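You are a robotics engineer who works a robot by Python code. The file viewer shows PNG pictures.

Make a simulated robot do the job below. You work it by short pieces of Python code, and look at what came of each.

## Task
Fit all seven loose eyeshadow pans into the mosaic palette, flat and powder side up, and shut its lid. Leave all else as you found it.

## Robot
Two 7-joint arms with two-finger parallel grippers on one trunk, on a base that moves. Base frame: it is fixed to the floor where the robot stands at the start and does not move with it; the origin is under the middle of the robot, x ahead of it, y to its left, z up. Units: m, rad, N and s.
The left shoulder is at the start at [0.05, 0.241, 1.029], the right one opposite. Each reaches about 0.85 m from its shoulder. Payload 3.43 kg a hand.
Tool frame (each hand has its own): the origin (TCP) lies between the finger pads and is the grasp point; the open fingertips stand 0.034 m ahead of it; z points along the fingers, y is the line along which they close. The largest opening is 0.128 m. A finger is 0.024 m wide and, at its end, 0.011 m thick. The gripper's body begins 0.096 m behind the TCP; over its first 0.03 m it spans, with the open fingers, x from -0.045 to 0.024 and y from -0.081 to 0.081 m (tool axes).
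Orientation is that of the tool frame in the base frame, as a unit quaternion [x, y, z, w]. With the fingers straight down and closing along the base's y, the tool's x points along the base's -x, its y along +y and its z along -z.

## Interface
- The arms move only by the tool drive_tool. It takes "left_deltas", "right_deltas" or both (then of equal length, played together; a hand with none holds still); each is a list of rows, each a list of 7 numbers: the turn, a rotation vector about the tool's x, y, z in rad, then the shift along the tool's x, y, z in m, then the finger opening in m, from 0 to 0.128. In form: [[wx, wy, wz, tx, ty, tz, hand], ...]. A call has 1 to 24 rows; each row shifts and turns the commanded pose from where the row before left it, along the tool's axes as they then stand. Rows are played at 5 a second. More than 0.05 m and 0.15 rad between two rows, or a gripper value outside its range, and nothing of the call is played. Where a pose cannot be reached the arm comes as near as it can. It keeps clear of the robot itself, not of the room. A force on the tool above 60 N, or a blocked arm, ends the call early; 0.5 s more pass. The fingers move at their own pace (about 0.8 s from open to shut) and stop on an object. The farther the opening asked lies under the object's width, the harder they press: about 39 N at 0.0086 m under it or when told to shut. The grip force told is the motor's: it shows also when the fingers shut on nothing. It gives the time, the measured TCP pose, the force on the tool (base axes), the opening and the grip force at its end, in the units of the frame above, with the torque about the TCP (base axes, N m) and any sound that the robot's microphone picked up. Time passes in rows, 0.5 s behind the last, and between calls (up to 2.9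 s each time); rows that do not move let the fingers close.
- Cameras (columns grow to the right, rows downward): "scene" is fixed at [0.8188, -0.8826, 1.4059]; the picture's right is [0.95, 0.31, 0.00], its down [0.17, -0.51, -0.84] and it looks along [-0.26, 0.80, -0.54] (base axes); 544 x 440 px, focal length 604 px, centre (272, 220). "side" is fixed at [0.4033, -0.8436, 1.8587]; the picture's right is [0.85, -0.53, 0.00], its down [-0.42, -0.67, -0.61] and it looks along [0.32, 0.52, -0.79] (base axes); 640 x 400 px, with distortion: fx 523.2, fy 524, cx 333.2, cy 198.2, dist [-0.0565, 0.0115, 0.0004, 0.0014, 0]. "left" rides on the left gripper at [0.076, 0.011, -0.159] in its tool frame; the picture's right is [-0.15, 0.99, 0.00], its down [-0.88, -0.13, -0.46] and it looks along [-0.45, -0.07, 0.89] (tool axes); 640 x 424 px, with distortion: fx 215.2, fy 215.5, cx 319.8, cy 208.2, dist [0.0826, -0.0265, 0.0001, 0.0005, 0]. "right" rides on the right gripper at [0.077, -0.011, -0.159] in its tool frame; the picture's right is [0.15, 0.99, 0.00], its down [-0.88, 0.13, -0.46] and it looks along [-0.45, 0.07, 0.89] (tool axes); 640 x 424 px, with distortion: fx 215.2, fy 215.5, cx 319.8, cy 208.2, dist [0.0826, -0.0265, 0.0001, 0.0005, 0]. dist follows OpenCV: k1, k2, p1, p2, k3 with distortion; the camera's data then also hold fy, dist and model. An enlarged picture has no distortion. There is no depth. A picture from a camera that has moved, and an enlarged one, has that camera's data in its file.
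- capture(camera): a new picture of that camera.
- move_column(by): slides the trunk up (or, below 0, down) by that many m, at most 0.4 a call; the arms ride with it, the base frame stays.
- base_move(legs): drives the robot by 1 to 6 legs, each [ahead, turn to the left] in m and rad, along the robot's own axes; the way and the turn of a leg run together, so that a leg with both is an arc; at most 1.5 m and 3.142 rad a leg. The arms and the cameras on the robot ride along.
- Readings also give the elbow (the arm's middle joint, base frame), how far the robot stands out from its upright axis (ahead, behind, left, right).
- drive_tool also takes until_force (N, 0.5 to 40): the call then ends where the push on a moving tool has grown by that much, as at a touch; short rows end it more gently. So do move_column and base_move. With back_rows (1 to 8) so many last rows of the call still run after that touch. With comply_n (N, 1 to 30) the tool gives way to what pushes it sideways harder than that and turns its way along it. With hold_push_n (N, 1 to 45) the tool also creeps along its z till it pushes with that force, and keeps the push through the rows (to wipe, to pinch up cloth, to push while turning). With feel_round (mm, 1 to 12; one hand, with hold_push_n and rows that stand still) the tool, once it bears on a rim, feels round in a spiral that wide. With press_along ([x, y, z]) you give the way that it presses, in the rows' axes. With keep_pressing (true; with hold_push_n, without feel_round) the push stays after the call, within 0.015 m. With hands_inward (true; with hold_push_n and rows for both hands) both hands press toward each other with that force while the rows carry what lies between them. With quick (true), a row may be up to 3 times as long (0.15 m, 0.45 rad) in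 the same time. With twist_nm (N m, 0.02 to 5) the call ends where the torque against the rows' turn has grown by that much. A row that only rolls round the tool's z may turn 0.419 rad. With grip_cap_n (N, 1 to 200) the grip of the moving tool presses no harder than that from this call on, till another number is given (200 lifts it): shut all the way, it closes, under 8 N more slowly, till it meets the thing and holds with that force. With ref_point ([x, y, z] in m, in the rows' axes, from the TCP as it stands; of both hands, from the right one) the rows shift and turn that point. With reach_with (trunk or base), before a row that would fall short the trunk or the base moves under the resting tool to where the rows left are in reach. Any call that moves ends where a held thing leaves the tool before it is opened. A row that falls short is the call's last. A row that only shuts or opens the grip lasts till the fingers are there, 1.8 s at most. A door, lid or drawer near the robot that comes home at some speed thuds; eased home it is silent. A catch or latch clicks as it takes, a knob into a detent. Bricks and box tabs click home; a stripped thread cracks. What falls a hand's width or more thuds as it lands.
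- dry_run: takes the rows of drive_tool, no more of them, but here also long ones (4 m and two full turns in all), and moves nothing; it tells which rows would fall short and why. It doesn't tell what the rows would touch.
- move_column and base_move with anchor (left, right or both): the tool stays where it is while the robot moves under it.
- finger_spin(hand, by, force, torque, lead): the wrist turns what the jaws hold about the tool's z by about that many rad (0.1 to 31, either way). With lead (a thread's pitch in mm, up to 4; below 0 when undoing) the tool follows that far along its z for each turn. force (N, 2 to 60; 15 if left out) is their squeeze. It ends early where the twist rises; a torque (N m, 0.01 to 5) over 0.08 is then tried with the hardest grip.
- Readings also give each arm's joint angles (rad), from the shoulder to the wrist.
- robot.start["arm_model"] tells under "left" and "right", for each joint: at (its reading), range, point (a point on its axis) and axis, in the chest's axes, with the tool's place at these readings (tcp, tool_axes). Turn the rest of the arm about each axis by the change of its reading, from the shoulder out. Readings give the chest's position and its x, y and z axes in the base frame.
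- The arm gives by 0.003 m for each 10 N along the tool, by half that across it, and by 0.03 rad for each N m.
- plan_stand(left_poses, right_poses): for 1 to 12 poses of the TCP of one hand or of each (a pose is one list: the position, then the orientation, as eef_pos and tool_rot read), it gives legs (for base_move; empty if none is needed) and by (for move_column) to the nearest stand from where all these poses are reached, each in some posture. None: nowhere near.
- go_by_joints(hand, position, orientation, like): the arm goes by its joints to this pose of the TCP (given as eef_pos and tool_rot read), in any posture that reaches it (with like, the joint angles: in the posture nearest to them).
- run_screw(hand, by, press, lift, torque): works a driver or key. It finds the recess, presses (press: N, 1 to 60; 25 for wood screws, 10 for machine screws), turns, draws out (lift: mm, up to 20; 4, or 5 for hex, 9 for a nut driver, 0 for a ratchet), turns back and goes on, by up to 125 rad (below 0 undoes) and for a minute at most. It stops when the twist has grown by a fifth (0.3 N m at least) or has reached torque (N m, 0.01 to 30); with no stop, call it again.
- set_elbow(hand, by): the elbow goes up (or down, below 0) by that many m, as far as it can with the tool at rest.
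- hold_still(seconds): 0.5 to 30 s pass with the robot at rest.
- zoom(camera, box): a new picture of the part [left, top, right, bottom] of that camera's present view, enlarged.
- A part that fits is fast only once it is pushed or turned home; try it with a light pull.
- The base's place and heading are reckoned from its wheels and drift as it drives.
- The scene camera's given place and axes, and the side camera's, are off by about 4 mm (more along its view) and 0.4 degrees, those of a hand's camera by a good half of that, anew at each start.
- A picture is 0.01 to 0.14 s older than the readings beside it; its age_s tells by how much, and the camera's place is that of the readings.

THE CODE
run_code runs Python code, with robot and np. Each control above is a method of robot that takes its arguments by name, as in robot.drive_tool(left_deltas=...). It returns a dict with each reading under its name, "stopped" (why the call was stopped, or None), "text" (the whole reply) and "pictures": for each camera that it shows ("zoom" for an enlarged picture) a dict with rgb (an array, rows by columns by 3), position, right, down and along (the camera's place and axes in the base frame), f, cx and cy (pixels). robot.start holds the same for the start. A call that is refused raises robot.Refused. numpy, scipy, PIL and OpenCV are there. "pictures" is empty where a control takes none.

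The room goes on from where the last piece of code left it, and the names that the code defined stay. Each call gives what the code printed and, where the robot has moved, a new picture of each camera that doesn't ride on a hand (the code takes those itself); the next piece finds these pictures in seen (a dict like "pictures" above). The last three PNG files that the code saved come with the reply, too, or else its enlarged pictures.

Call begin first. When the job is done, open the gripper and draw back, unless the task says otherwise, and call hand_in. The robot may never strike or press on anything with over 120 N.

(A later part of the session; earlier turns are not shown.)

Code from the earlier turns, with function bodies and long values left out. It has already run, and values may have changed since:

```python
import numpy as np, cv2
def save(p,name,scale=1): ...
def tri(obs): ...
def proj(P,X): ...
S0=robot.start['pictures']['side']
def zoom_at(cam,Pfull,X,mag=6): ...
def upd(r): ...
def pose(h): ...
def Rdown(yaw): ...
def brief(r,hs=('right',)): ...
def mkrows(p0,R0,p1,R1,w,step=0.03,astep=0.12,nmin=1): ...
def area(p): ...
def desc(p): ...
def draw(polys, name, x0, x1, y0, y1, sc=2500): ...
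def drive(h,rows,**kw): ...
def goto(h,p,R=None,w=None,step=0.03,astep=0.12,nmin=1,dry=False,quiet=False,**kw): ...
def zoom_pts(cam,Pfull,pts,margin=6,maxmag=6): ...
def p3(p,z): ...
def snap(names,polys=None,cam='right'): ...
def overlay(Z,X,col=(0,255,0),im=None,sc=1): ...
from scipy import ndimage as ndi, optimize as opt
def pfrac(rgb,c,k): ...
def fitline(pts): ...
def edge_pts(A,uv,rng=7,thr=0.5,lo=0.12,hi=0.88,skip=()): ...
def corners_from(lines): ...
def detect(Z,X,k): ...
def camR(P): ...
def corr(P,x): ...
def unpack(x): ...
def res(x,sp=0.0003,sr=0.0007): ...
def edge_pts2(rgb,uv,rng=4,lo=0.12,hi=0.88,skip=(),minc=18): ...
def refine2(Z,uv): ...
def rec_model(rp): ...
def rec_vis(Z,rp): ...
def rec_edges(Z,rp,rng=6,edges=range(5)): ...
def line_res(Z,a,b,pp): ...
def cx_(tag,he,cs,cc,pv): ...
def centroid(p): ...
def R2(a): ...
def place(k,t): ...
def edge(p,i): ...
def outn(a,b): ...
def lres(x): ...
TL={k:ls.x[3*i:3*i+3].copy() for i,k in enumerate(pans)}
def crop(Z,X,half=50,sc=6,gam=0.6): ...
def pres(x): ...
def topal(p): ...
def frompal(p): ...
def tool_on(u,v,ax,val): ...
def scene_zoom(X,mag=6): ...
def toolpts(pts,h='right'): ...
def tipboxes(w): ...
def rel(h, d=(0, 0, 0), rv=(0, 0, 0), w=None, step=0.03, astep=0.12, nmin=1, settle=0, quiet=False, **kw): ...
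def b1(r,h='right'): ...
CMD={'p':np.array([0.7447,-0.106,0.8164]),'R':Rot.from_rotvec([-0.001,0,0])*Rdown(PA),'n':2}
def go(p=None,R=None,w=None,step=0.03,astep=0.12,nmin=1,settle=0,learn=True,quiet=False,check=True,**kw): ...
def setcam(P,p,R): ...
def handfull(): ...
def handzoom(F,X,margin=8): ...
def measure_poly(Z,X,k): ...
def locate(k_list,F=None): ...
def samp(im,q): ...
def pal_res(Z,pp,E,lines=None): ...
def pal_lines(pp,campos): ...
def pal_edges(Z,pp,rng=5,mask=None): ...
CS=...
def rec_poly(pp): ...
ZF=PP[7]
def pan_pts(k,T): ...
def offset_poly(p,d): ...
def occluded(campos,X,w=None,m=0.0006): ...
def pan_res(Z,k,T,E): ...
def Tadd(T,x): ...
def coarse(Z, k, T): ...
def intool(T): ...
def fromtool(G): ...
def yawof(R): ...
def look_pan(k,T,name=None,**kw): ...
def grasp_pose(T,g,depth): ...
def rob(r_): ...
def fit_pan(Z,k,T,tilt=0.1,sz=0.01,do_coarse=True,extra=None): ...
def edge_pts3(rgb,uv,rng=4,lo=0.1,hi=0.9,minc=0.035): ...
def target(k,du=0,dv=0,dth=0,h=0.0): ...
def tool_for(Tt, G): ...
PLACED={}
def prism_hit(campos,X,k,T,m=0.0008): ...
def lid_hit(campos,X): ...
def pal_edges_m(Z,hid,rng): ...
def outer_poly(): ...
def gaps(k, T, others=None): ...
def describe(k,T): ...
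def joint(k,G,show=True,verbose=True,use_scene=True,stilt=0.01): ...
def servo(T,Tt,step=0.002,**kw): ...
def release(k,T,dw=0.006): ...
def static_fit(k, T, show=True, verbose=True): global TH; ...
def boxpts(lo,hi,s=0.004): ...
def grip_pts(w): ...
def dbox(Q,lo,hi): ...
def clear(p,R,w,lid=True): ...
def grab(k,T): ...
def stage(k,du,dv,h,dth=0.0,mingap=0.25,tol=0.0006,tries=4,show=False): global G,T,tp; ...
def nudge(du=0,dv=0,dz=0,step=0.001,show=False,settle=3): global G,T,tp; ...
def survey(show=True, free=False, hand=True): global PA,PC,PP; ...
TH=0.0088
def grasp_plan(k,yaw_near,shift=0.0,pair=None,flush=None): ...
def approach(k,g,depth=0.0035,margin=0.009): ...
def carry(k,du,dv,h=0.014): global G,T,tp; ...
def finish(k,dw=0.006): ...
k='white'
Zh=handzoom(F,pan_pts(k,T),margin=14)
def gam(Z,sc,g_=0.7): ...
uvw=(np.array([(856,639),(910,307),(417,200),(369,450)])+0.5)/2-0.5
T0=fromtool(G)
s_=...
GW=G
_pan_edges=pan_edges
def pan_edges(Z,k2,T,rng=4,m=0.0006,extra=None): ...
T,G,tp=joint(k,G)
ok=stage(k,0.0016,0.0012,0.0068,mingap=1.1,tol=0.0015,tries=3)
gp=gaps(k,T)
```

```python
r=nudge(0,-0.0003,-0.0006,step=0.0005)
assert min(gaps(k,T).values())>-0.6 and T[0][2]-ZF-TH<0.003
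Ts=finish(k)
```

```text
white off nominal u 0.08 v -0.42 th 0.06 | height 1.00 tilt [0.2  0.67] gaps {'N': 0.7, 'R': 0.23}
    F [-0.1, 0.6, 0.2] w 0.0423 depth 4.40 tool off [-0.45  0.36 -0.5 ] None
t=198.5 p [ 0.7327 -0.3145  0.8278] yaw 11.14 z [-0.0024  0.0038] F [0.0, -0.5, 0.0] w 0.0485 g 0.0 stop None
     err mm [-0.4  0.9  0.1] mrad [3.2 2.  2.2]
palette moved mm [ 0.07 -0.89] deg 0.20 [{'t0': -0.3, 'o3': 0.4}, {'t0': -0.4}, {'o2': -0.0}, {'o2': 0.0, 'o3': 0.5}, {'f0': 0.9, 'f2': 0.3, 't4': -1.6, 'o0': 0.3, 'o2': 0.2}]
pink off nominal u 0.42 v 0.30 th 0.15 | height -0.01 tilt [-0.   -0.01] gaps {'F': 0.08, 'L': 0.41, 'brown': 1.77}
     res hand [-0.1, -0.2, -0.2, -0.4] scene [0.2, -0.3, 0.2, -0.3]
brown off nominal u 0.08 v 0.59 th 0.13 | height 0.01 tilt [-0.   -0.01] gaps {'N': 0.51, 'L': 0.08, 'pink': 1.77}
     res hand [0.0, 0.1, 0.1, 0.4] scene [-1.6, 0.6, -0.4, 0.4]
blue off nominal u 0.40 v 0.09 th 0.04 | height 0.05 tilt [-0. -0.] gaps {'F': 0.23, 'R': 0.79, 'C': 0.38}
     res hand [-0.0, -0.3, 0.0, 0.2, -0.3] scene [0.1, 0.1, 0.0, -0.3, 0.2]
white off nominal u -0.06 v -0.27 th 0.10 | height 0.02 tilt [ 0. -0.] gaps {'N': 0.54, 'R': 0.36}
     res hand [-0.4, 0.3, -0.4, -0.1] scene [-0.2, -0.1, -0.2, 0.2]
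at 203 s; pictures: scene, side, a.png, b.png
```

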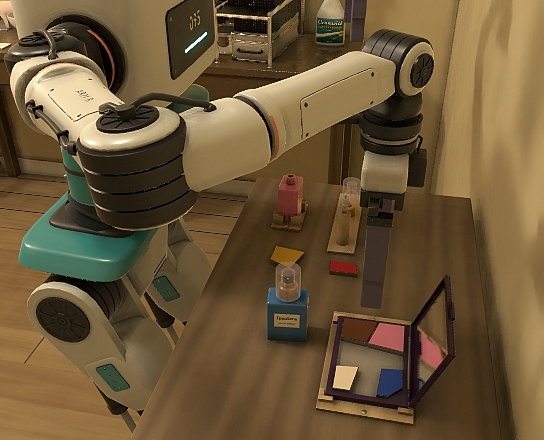

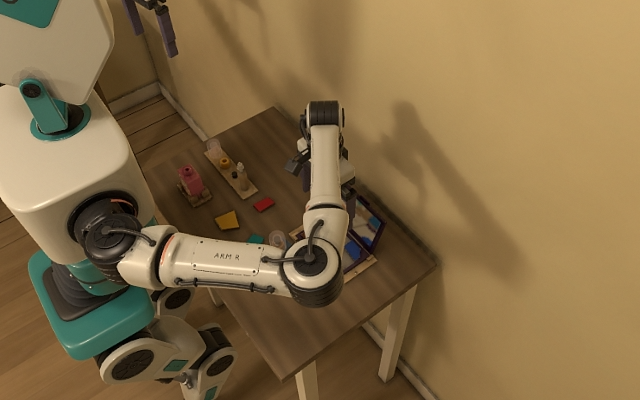

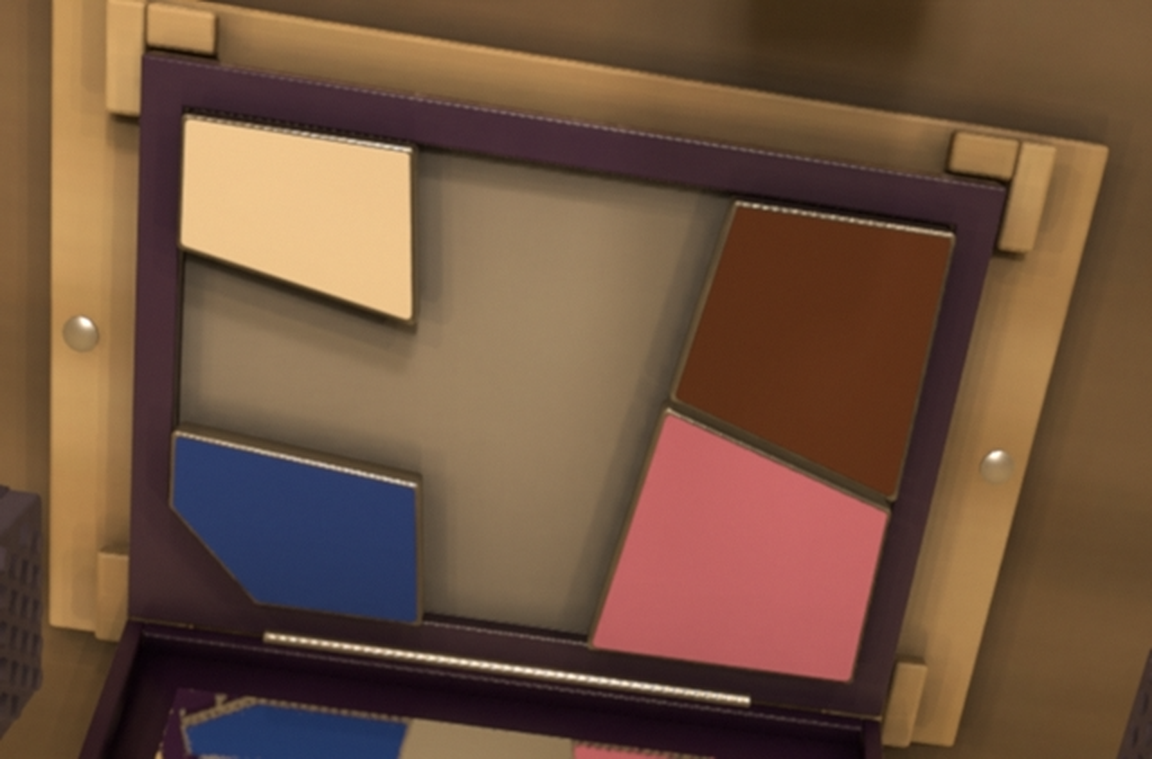

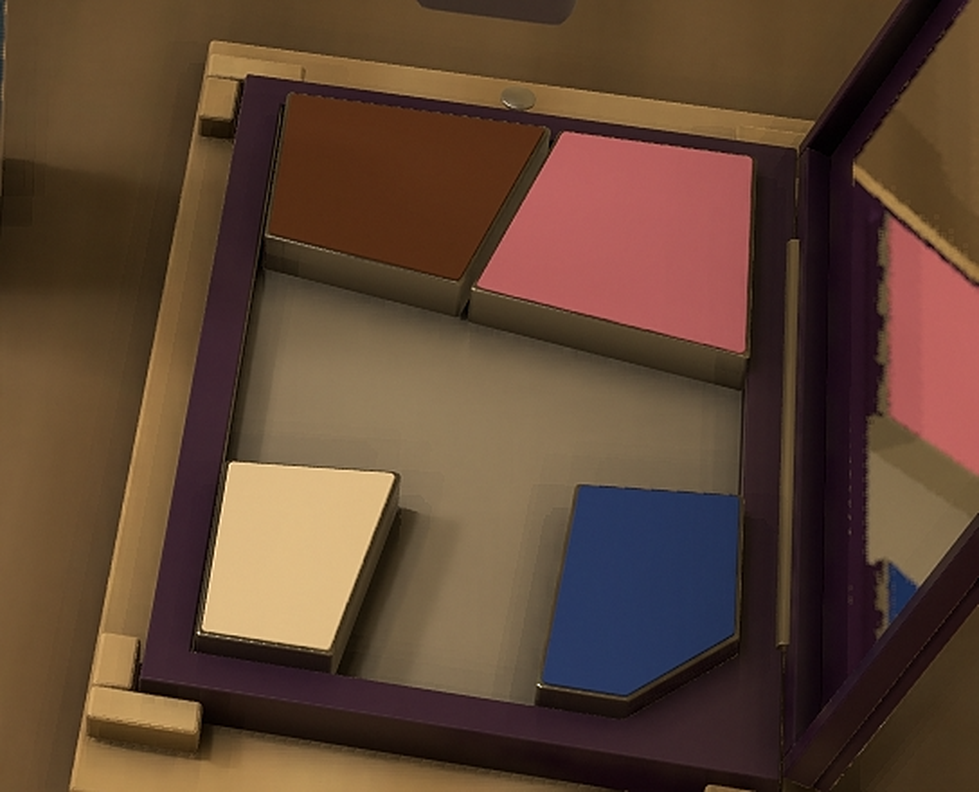

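```python
k='red'; g=grasp_plan(k,np.radians(-75),0.001)
T=approach(k,g,depth=0.0034)
```

```text
clear {} (np.float64(-1.30882765593138), array([0.0001, 0.0011]), np.float64(0.046651172859545884), (np.float64(-0.010907842584454035), np.float64(-0.010926588732277297)))
t=208.6 p [ 0.6802 -0.0605  0.8293] yaw -75.05 z [-0.0009 -0.0044] F [0.5, -0.5, -0.2] w 0.056 g 0.0 stop None
     err mm [ 1.9  0.3 -1. ] mrad [-4.4  0.8 -1. ]
red world [ 0.6786 -0.0629  0.7876] yaw -0.11 tilt deg [-0. -0.] | in tool mm [-2.05 -0.47 42.59] depth -6.59 {0: (66, 0.0), 1: (34, -0.0), 2: (66, 0.0), 3: (41, -0.0)}
t=209.9 p [ 0.6797 -0.0619  0.8183] yaw -75.05 z [-0.0009 -0.0044] F [0.7, 0.0, -0.8] w 0.056 g 0.0 stop None
     err mm [ 1.  -0.  -1.9] mrad [-4.4  0.9  0.9]
red world [ 0.6777 -0.0625  0.7883] yaw -0.18 tilt deg [-0. -0.] | in tool mm [-0.33 -1.15 31.83] depth 4.17 {0: (69, 0.0), 1: (36, -0.0), 2: (70, 0.1), 3: (43, -0.0)}
at 210 s; pictures: scene, side, a.png
```

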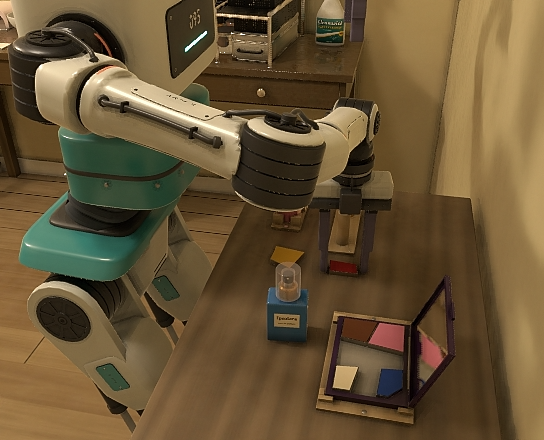

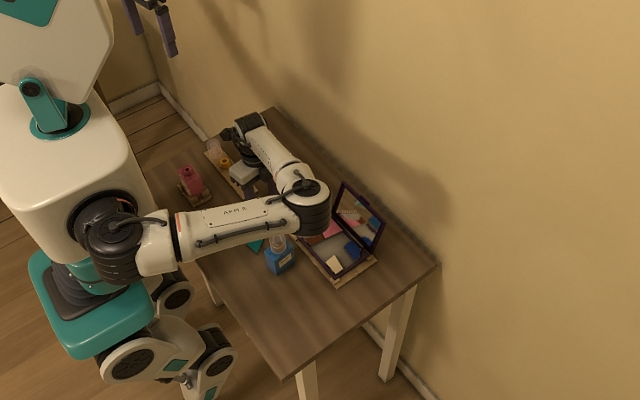

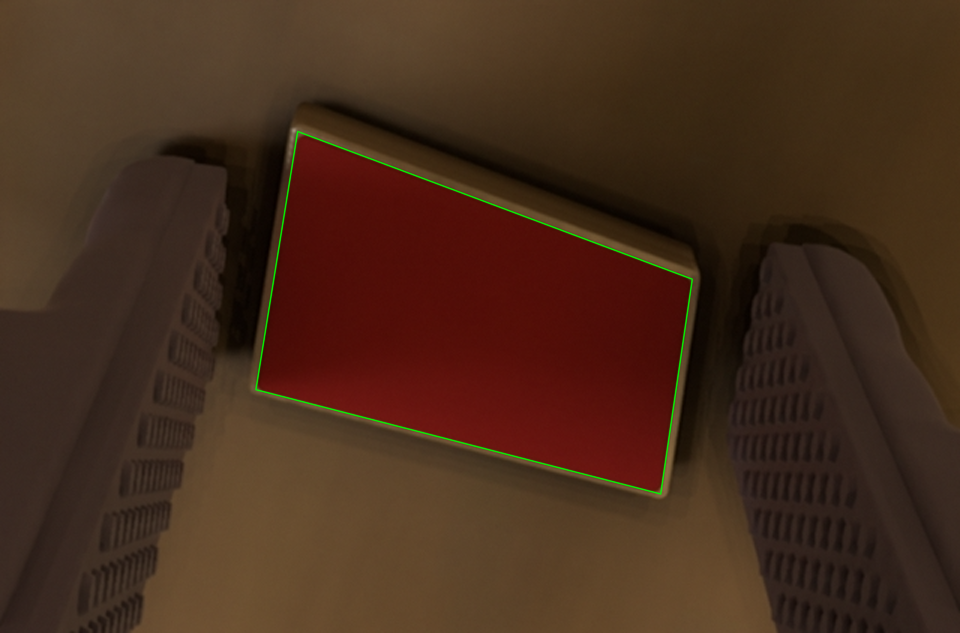

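```python
T,G=grab(k,T)
for du,dv in((0,0.001),(0.0002,0.001),(0.0001,-0.0002)): print(du,dv,gaps(k,target(k,du,dv)))
carry(k,0.0001,0.001)
ok=stage(k,0.0001,0.001,0.0108,mingap=0.8,tol=0.001,tries=3)
```

```text
t=211.9 p [ 0.6797 -0.0619  0.8183] yaw -75.05 z [-0.0009 -0.0044] F [0.7, -0.3, 0.0] w 0.0461 g 8.6 stop None
     err mm [ 1.  -0.  -1.9] mrad [-4.4  0.9  0.9]
t=213.0 p [ 0.6791 -0.0613  0.8319] yaw -75.05 z [-0.0009 -0.0044] F [0.4, 0.1, -0.5] w 0.0461 g 8.3 stop None
     err mm [ 0.4  0.6 -0.3] mrad [-4.4  0.9  0.9]
red world [ 0.6784 -0.0623  0.7998] yaw 0.26 tilt deg [-0.    0.01] | in tool mm [-0.31 -0.4  32.34] depth 3.66 {0: (69, -0.2), 1: (29, 0.0), 2: (69, -0.1), 3: (36, 0.3)}
0 0.001 {'R': 1.72, 'blue': 1.91, 'white': 1.28}
0.0002 0.001 {'R': 1.72, 'blue': 1.71, 'white': 1.48}
0.0001 -0.0002 {'R': 0.52, 'blue': 1.72, 'white': 1.59}
clear {}
t=220.7 p [ 0.7658 -0.3065  0.8399] yaw 9.18 z [0. 0.] F [0.1, -0.1, -0.6] w 0.0461 g 9.1 stop None
     err mm [ 1.3  2.2 -1. ] mrad [0.  0.  1.8]
 tool off mm [ 0.49  0.87 -1.92] mrad [0.7 2.6 1.7] | grip change mm [ 0.21 -0.12 -0.37] deg [ 0.17 -0.41  0.15] depth 4.03
 hand {0: (69, -0.1), 1: (36, 0.1), 2: (70, -0.0), 3: (41, 0.0)} scene {2: (20, -0.2), 3: (5, -0.0)}
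 pal {'t4': (34, -1.4), 'o0': (22, 0.0), 'o2': (51, 0.4)} {'pink': [0.0, 0.4, 0.2, -0.7], 'brown': [-0.8, -0.1, -0.2, 1.3], 'blue': [-0.2, 0.0, 0.1], 'white': [-0.4, 0.5, -0.2, 0.3]}
red off nominal u 0.62 v 2.01 th -0.04 | height 12.29 tilt [-0.29  0.06] gaps {'R': 2.75, 'blue': 1.36, 'white': 1.73}
red off nominal u 0.06 v 0.37 th -0.07 | height 10.90 tilt [-0.56  0.13] gaps {'R': 1.1, 'blue': 1.77, 'white': 1.45}
    F [0.6, -0.2, -0.5] w 0.0461 depth 4.06
at 222 s; pictures: scene, side, c.png, a.png, b.png
```

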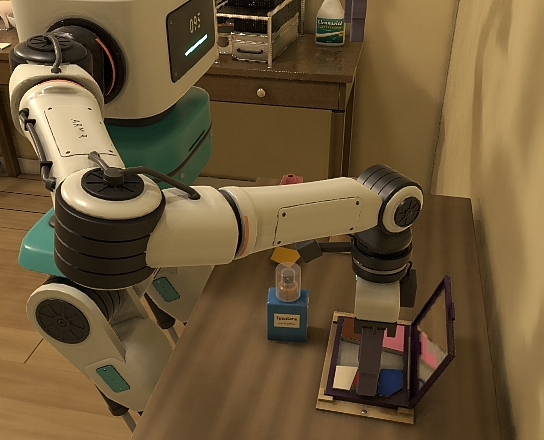

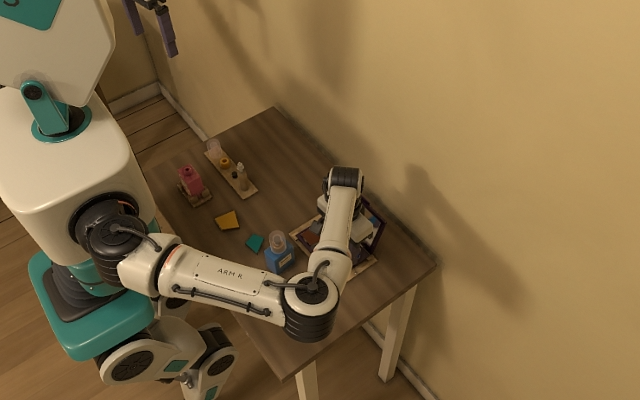

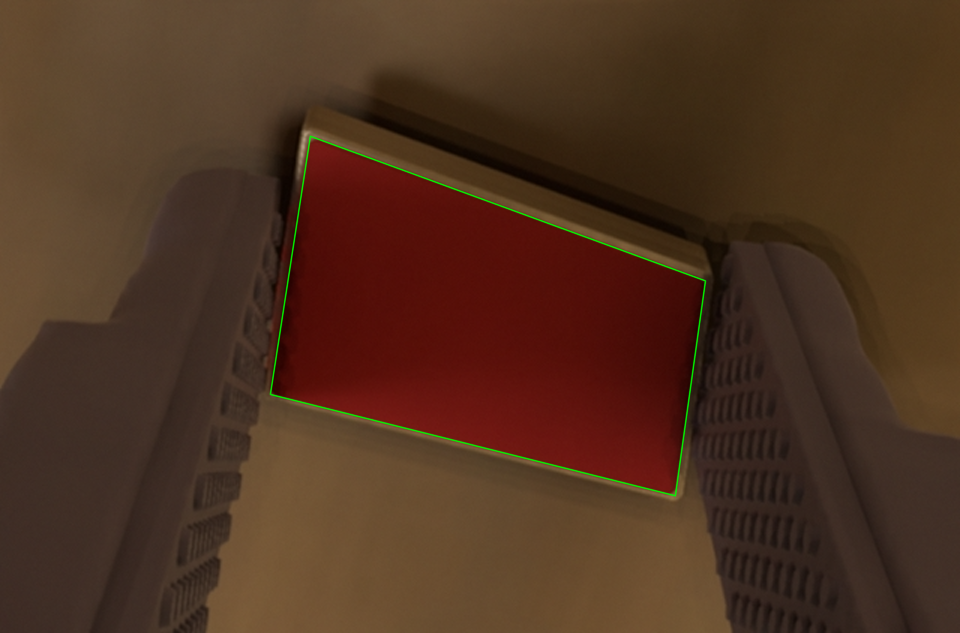

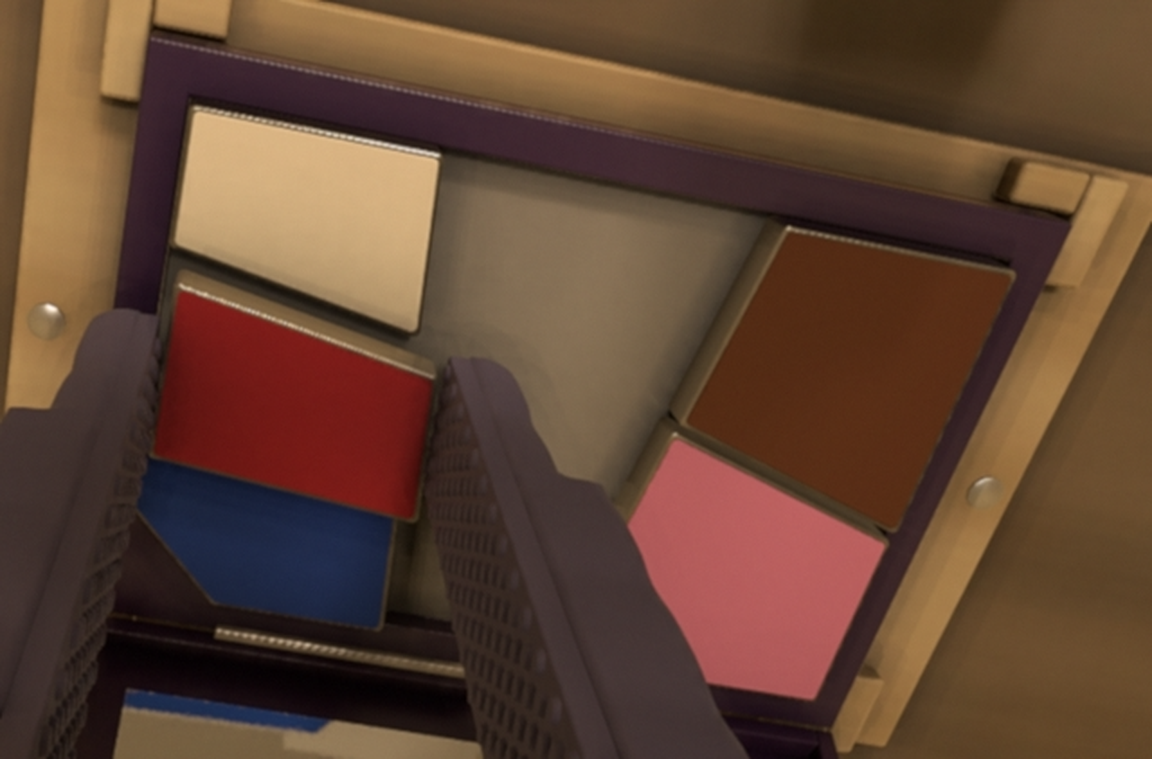

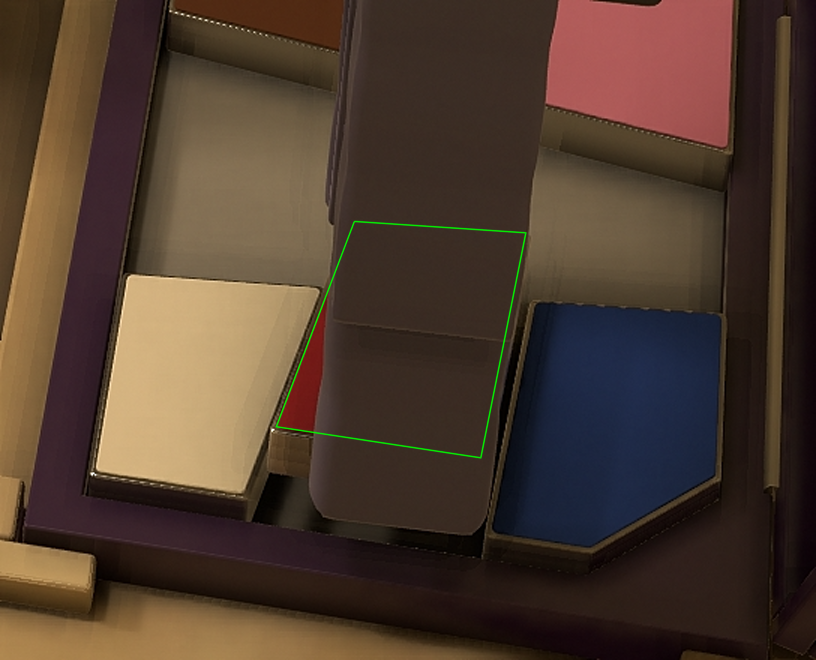

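```python
r=nudge(0,0.0003,-0.004,step=0.0007)
if min(gaps(k,T).values())>0.5: r=nudge(0,0,-(T[0][2]-ZF-TH-0.004),step=0.0007,show=True)
```

```text
red off nominal u -0.93 v 0.20 th 0.00 | height 7.20 tilt [-0.47  0.17] gaps {'R': 0.93, 'blue': 2.78, 'white': 0.5}
    F [0.4, -0.8, -1.3] w 0.0461 depth 3.95 tool off [-0.39 -0.33 -1.44] None
at 224 s; pictures: scene, side, 634_zoom.png, 635_zoom.png, 636_zoom.png
```

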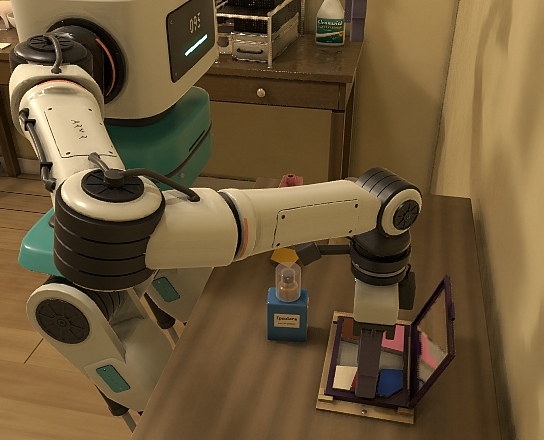

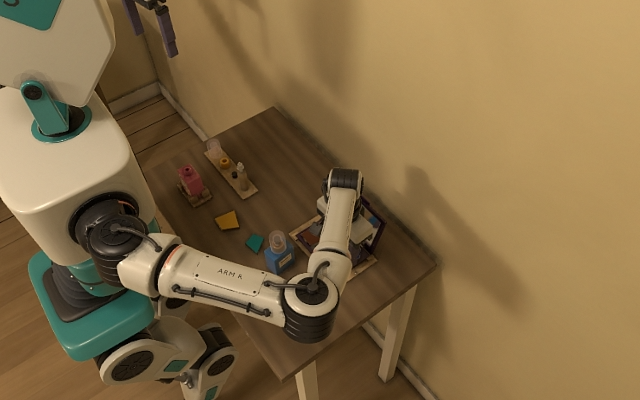

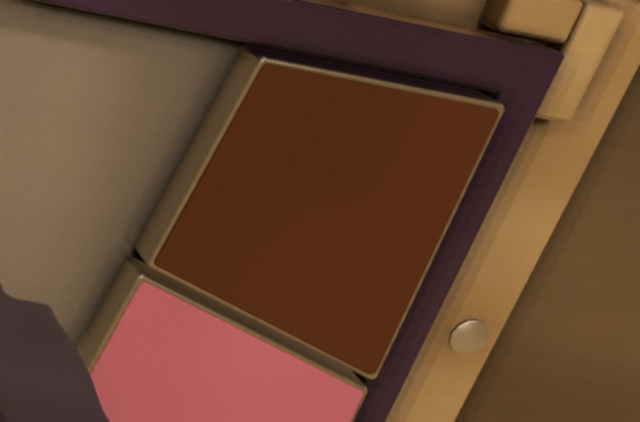

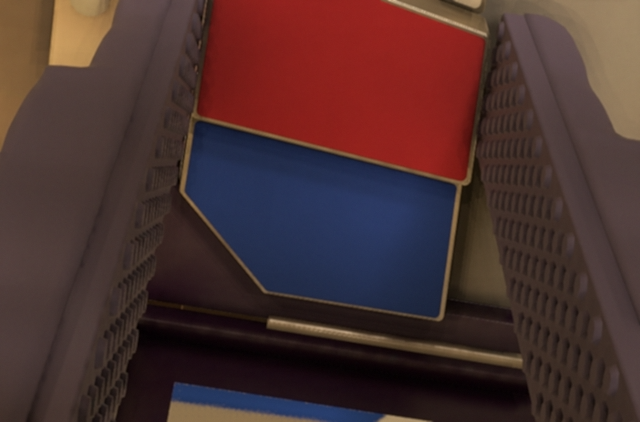

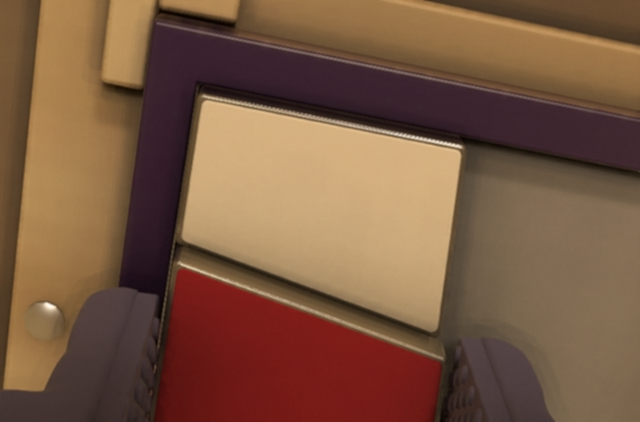

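```python
r=nudge(0.0005,0.0002,-0.0032,step=0.0007)
if min(gaps(k,T).values())>0.0 and np.linalg.norm(r['right_force'])<2.5:
    dv=-(topal(T[0])[0][1]-TL[k][1]+0.0002)*0.7
    r=nudge(0,dv,-(T[0][2]-ZF-TH-0.0015),step=0.0006,show=True)
```

```text
red off nominal u -0.78 v 0.16 th -0.01 | height 3.95 tilt [-0.58  0.09] gaps {'R': 0.89, 'blue': 2.62, 'white': 0.66}
    F [-0.5, 0.2, 0.8] w 0.0461 depth 4.05 tool off [-0.72 -0.62 -1.59] None
red off nominal u -0.52 v -0.60 th -0.04 | height 1.33 tilt [-0.67  0.18] gaps {'R': 0.13, 'blue': 2.29, 'white': 1.06}
    F [0.7, 0.2, -0.9] w 0.0461 depth 3.97 tool off [-0.48 -1.11 -1.68] None
at 227 s; pictures: scene, side, a.png, b.png
```

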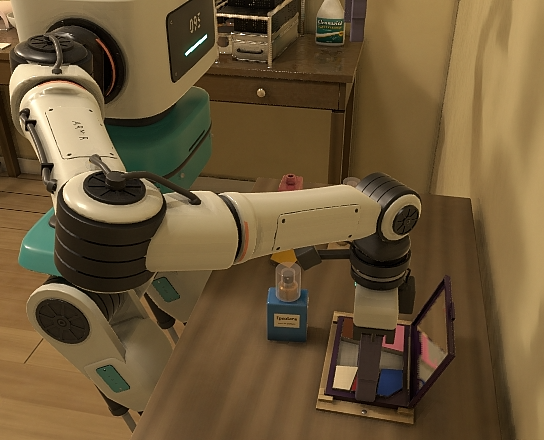

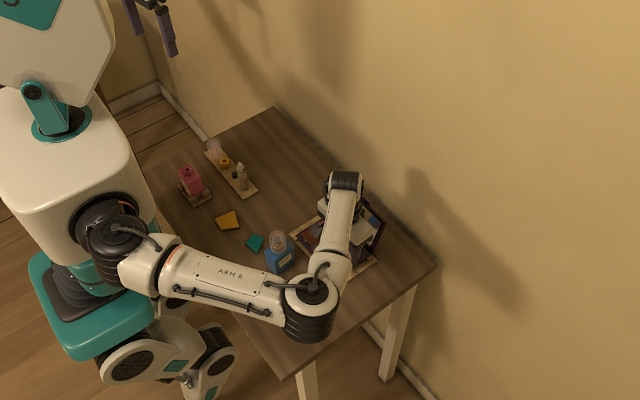

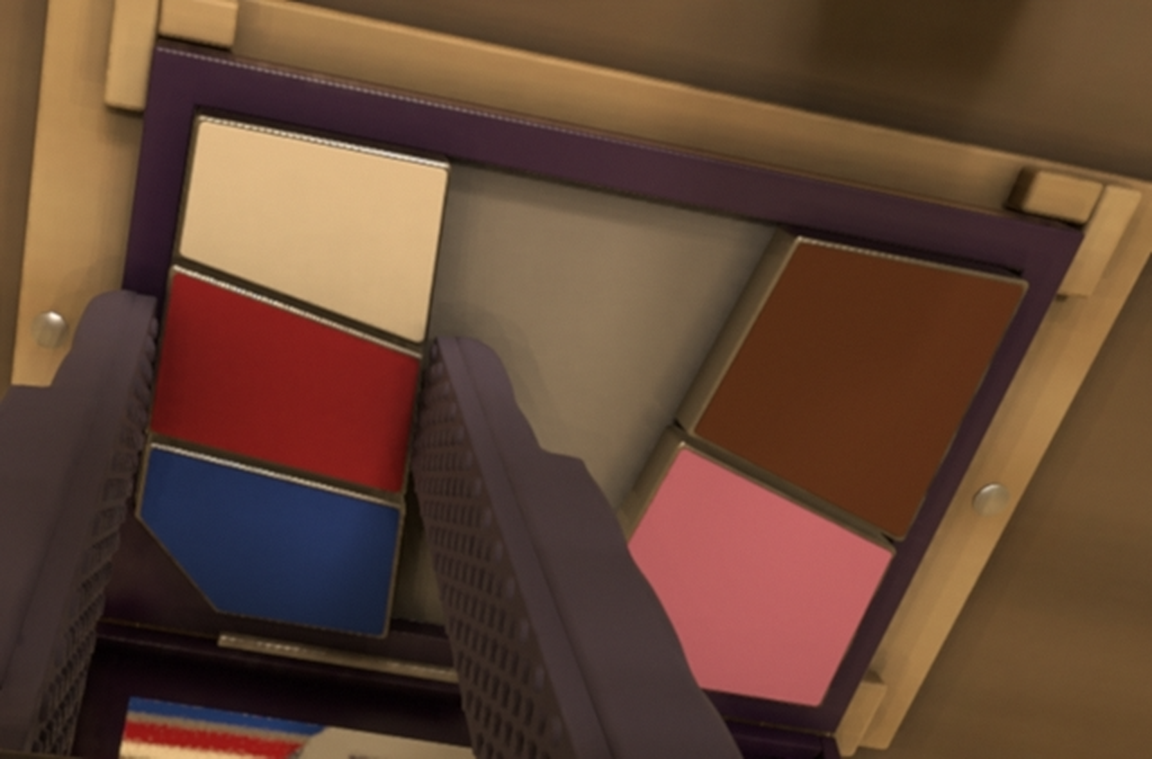

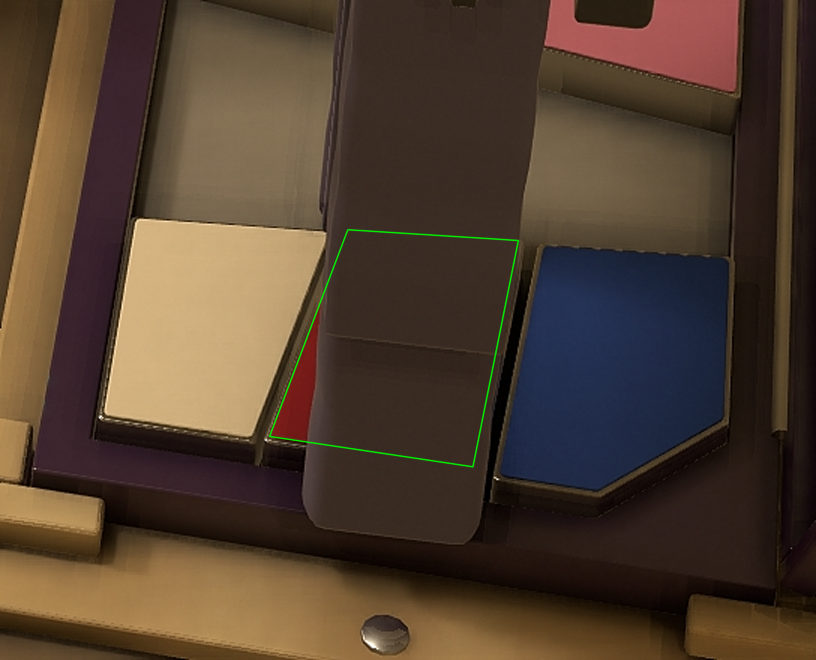

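```python
Ts=finish(k)
import shutil; shutil.copy('b.png','c.png')
k='teal'; g=grasp_plan(k,np.radians(33),-0.006)
T=approach(k,g,depth=0.0027)
```

```text
t=228.5 p [ 0.7649 -0.3116  0.8299] yaw 9.18 z [0. 0.] F [-0.3, 1.2, 0.7] w 0.0522 g 0.1 stop None
     err mm [ 0.1 -2.5  0.3] mrad [0.  0.  0.9]
palette moved mm [-0.03  0.02] deg 0.04 [{'o3': 0.4}, {}, {'o2': 0.1}, {'o2': 0.1, 'o3': 0.6}, {'f2': 0.5, 't4': -1.5, 'o0': 0.5, 'o2': 0.4}]
pink off nominal u 0.49 v 0.31 th 0.12 | height -0.02 tilt [-0.   -0.01] gaps {'F': 0.03, 'L': 0.42, 'brown': 1.75}
     res hand [-0.1, -0.2, -0.3, -0.5] scene [0.2, -0.4, 0.2, -0.2]
brown off nominal u 0.15 v 0.55 th 0.13 | height -0.00 tilt [-0.   -0.01] gaps {'N': 0.58, 'L': 0.12, 'pink': 1.75}
     res hand [0.1, 0.2, 0.1, 0.4] scene [-1.7, 0.6, -0.4, 0.4]
blue off nominal u 0.40 v 0.08 th 0.01 | height 0.03 tilt [-0. -0.] gaps {'F': 0.24, 'R': 0.8, 'C': 0.39, 'red': 2.3}
     res hand [0.1, -0.1, 0.1, 0.3, -0.2] scene [0.0, 0.1, 0.0, -0.3, 0.2]
white off nominal u -0.08 v -0.23 th 0.07 | height 0.01 tilt [-0. -0.] gaps {'N': 0.53, 'R': 0.41, 'red': 0.94}
     res hand [-0.3, 0.4, -0.2, -0.1] scene [-0.1, -0.0, -0.3, 0.5]
red off nominal u -0.57 v -0.47 th 0.14 | height 0.02 tilt [-0. -0.] gaps {'R': 0.21, 'blue': 2.3, 'white': 0.94}
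     res hand [-0.4, 0.1, -0.4, -0.1] scene [0.2, -0.3, 0.2, -0.0]
clear {'fingers-perfume': 23.6, 'body-perfume': 11.0} (np.float64(0.5802107452067924), array([0.0043, 0.0043]), np.float64(0.037927452317900734), (np.float64(0.005786573183409693), np.float64(0.005871775474203103)))
t=237.8 p [ 0.6122 -0.1516  0.8307] yaw 33.46 z [ 0.0012 -0.0038] F [-0.9, -0.8, 0.3] w 0.0646 g 0.0 stop None
     err mm [ 1.4 -0.7 -0.3] mrad [-3.8 -1.1  3.9]
teal world [ 0.6069 -0.1551  0.7873] yaw -0.15 tilt deg [-0. -0.] | in tool mm [ 5.73 -1.17 43.66] depth -7.66 {0: (62, 0.0), 1: (40, -0.0), 2: (43, 0.0), 3: (61, -0.0)}
t=240.0 p [ 0.6121 -0.1506  0.8203] yaw 32.99 z [0. 0.] F [0.3, -0.1, -0.3] w 0.0477 g 0.0 stop None
     err mm [ 0.8  0.2 -0.3] mrad [ 0.   0.  -1.8]
teal world [ 0.6073 -0.1557  0.7875] yaw 0.16 tilt deg [-0. -0.] | in tool mm [ 6.02 -1.93 33.09] depth 2.91 {0: (62, -0.0), 1: (41, -0.0), 2: (43, -0.0), 3: (62, 0.0)}
at 240 s; pictures: scene, side, b.png, c.png, a.png
```

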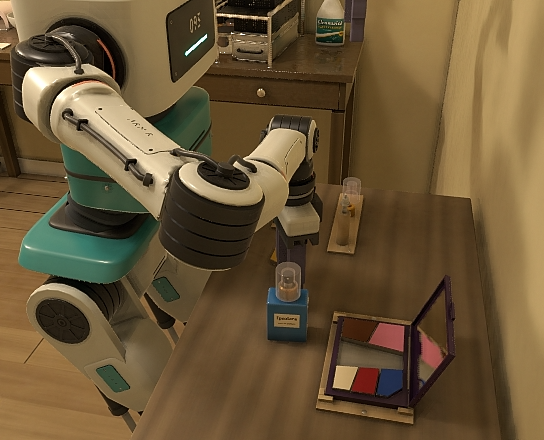

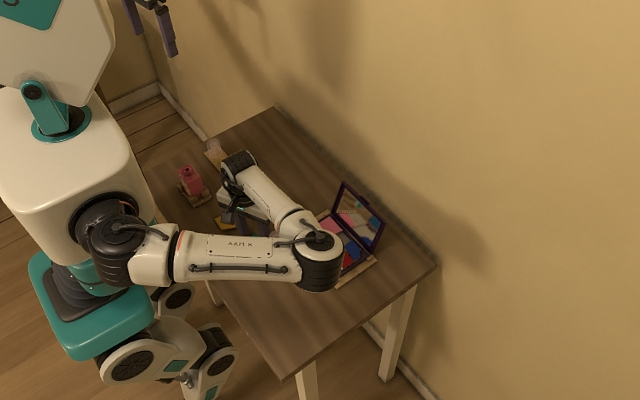

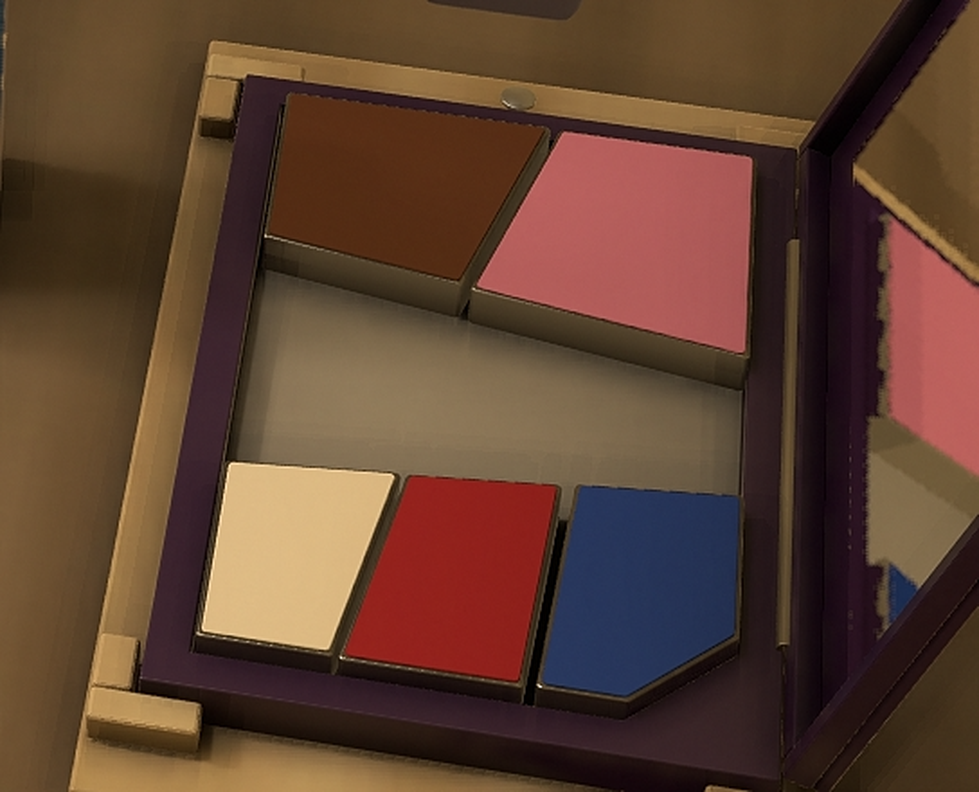

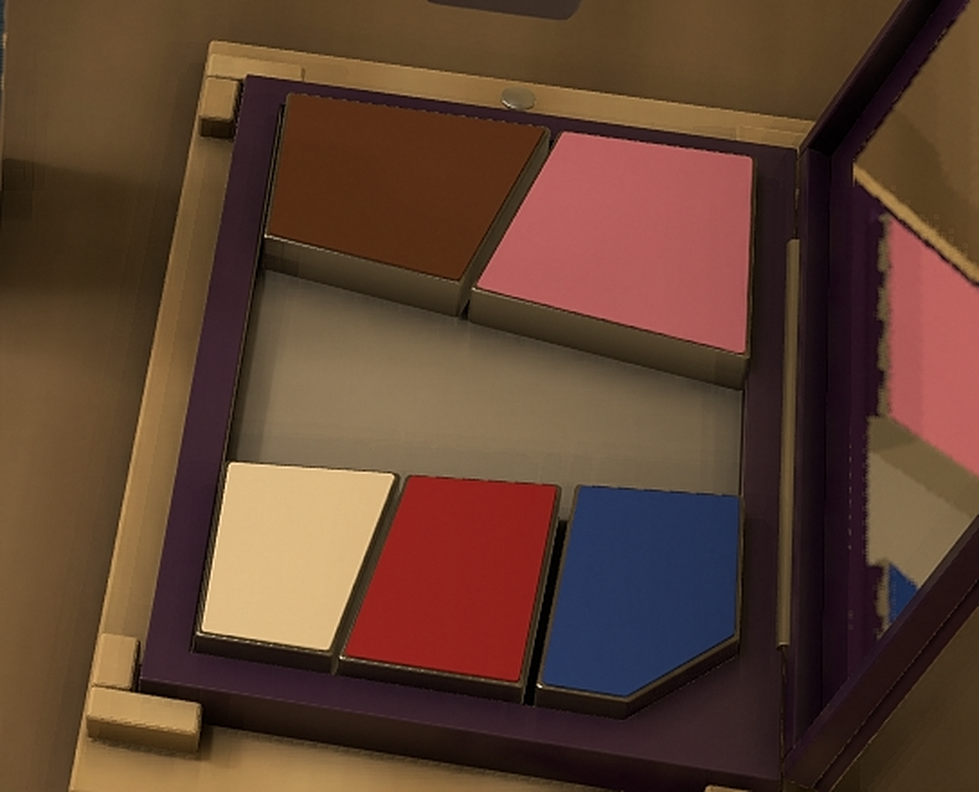

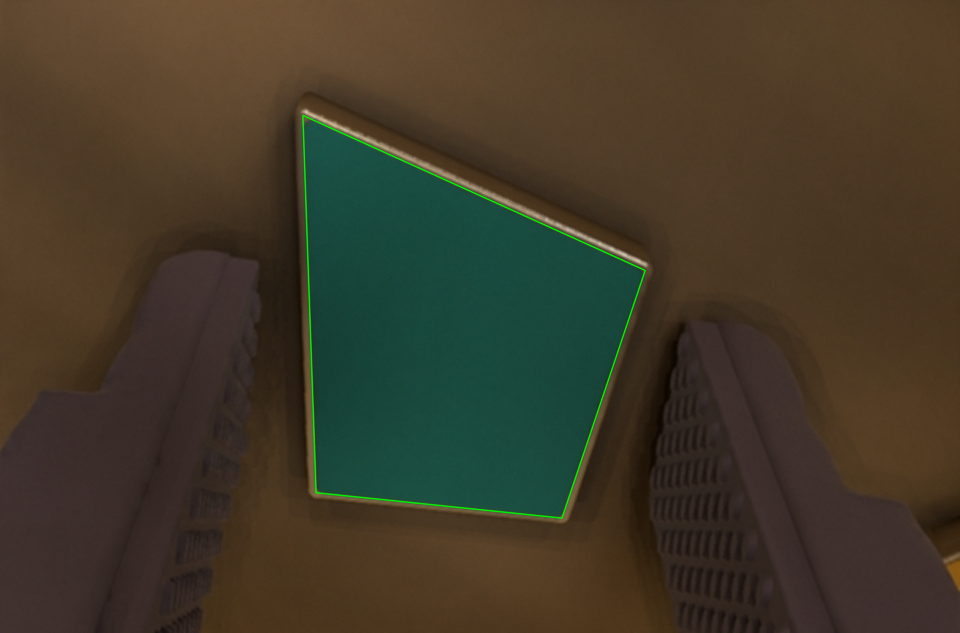

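```python
r=go(w=0.0,nmin=3,settle=2,grip_cap_n=10,learn=False)
T=look_pan(k,T,tilt=0.001,sz=0.001); G=intool(T); look_pan(k,T)
r=go(CMD['p']+[0,0,0.003],step=0.001,settle=5,learn=False)
T=look_pan(k,fromtool(G),'a.png',tilt=0.001,sz=0.001); look_pan(k,T)
Zs=corr(zoom_at('side',corr(S0,CS),T[0]),CS); save(Zs,'b.png',1.5)
```

```text
t=242.0 p [ 0.6121 -0.1506  0.8202] yaw 32.99 z [0. 0.] F [0.1, -0.1, 0.6] w 0.0376 g 7.8 stop None
     err mm [ 0.8  0.2 -0.4] mrad [ 0.   0.  -1.8]
teal world [ 0.607  -0.1552  0.7875] yaw -0.04 tilt deg [-0. -0.] | in tool mm [ 5.91 -1.32 33.13] depth 2.87 {0: (59, 0.0), 1: (41, -0.1), 2: (43, 0.0), 3: (62, -0.1)}
teal world [ 0.607  -0.1552  0.7874] yaw -0.01 tilt deg [-0.14 -0.12] | in tool mm [ 5.9  -1.32 33.19] depth 2.81 {0: (60, -0.0), 1: (41, -0.0), 2: (43, -0.1), 3: (62, 0.0)}
t=243.9 p [ 0.6116 -0.1509  0.8228] yaw 32.99 z [0. 0.] F [0.6, -0.6, 0.2] w 0.0376 g 7.4 stop None
     err mm [ 0.3 -0.1 -0.8] mrad [ 0.   0.  -1.8]
teal world [ 0.607  -0.1552  0.7905] yaw -0.03 tilt deg [-0. -0.] | in tool mm [ 5.92 -1.33 33.13] depth 2.87 {0: (60, 0.0), 1: (41, -0.1), 2: (43, 0.0), 3: (62, -0.0)}
teal world [ 0.607  -0.1551  0.7904] yaw -0.01 tilt deg [-0.12 -0.14] | in tool mm [ 5.9  -1.33 33.2 ] depth 2.80 {0: (60, -0.0), 1: (41, 0.0), 2: (43, -0.0), 3: (62, 0.0)}
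at 244 s; pictures: scene, side, a.png, b.png
```

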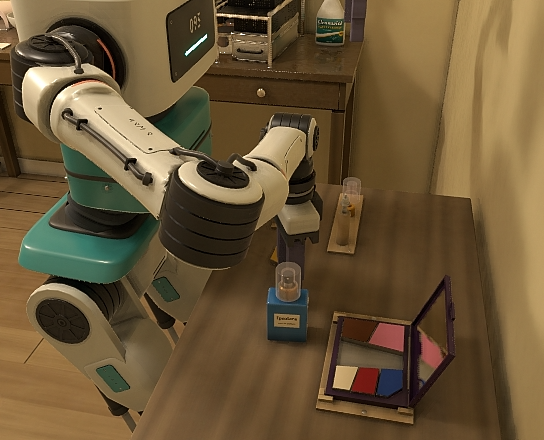

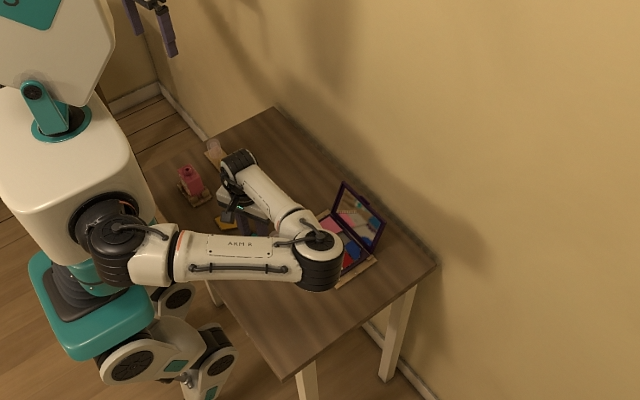

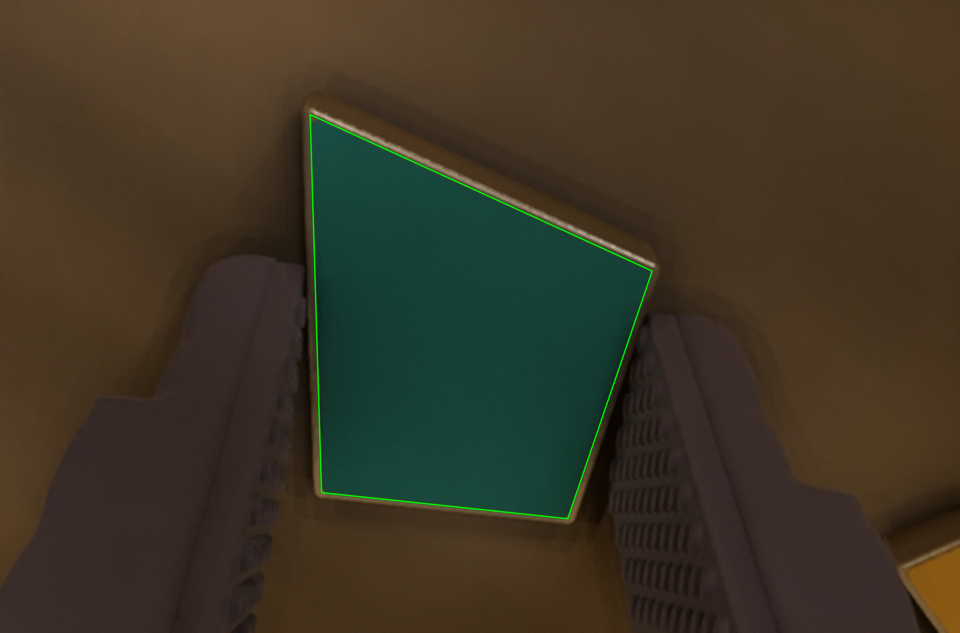

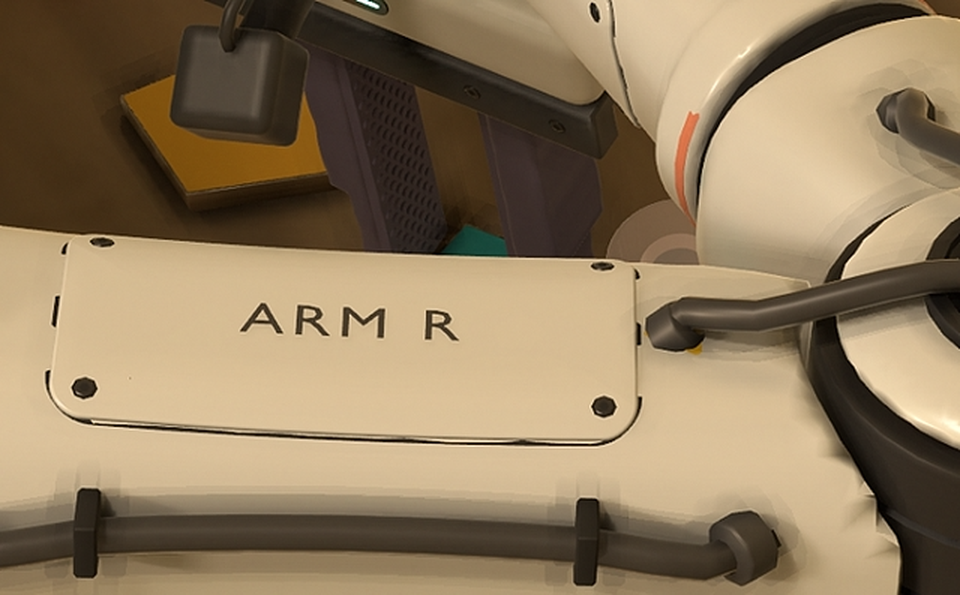

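```python
G=intool(T)
r=go(CMD['p']+[0,0,0.02],step=0.005,quiet=True)
T=look_pan(k,fromtool(G),tilt=0.001,sz=0.001); assert abs(intool(T)[0][2]-G[0][2])<0.0008
for du,dv in((-0.002,0.0),(-0.002,0.0002),(0.0002,0.0002)): print(du,dv,gaps(k,target(k,du,dv)))
carry(k,-0.002,0.0002)
ok=stage(k,-0.002,0.0002,0.0108,mingap=1.1,tol=0.0012,tries=3)
```

```text
teal world [ 0.607  -0.1552  0.8106] yaw -0.04 tilt deg [-0. -0.] | in tool mm [ 5.93 -1.33 33.1 ] depth 2.90 {0: (60, 0.0), 1: (41, -0.1), 2: (43, -0.0), 3: (62, 0.0)}
-0.002 0.0 {'F': 2.71, 'pink': 2.11, 'blue': 1.61, 'red': 2.02}
-0.002 0.0002 {'F': 2.71, 'pink': 1.91, 'blue': 1.81, 'red': 2.22}
0.0002 0.0002 {'F': 0.51, 'pink': 1.58, 'blue': 1.57, 'red': 1.98}
clear {'fingers-lid': 11.2}
t=252.2 p [ 0.7889 -0.2618  0.8412] yaw 4.93 z [-0.0021  0.0019] F [-1.1, -0.2, 0.2] w 0.0376 g 7.3 stop None
     err mm [-0.2 -0.5 -0.5] mrad [ 1.9  2.1 -0.3]
 tool off mm [-1.39 -0.63 -1.77] mrad [4.  2.7 0.4] | grip change mm [-0.04 -0.    0.1 ] deg [-0.32 -0.12  0.06] depth 2.77
 hand {0: (60, 0.0), 1: (41, 0.0), 2: (43, 0.1), 3: (62, -0.1)} scene {0: (18, 0.1), 2: (4, -0.4), 3: (33, 0.2)}
 pal {'t4': (34, -1.8), 'o0': (56, 0.4), 'o2': (53, 0.5)} {'pink': [0.0, 0.1, -0.0, -0.4], 'brown': [-0.2, 0.2, -0.3, 1.3], 'blue': [0.3, -0.2, 0.4], 'white': [-0.3, 0.4, -0.2, 0.5], 'red': [-0.5, 0.3, -0.0, -0.2]}
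teal off nominal u -3.53 v -0.20 th -0.04 | height 12.06 tilt [ 0.08 -0.57] gaps {'F': 4.23, 'pink': 2.53, 'blue': 1.57, 'red': 2.0}
teal off nominal u -0.96 v 0.71 th -0.03 | height 10.88 tilt [-0.   -0.68] gaps {'F': 1.66, 'pink': 1.24, 'blue': 2.2, 'red': 2.62}
    F [-0.3, 0.1, -0.2] w 0.0376 depth 2.64
at 254 s; pictures: scene, side, a.png, b.png
```

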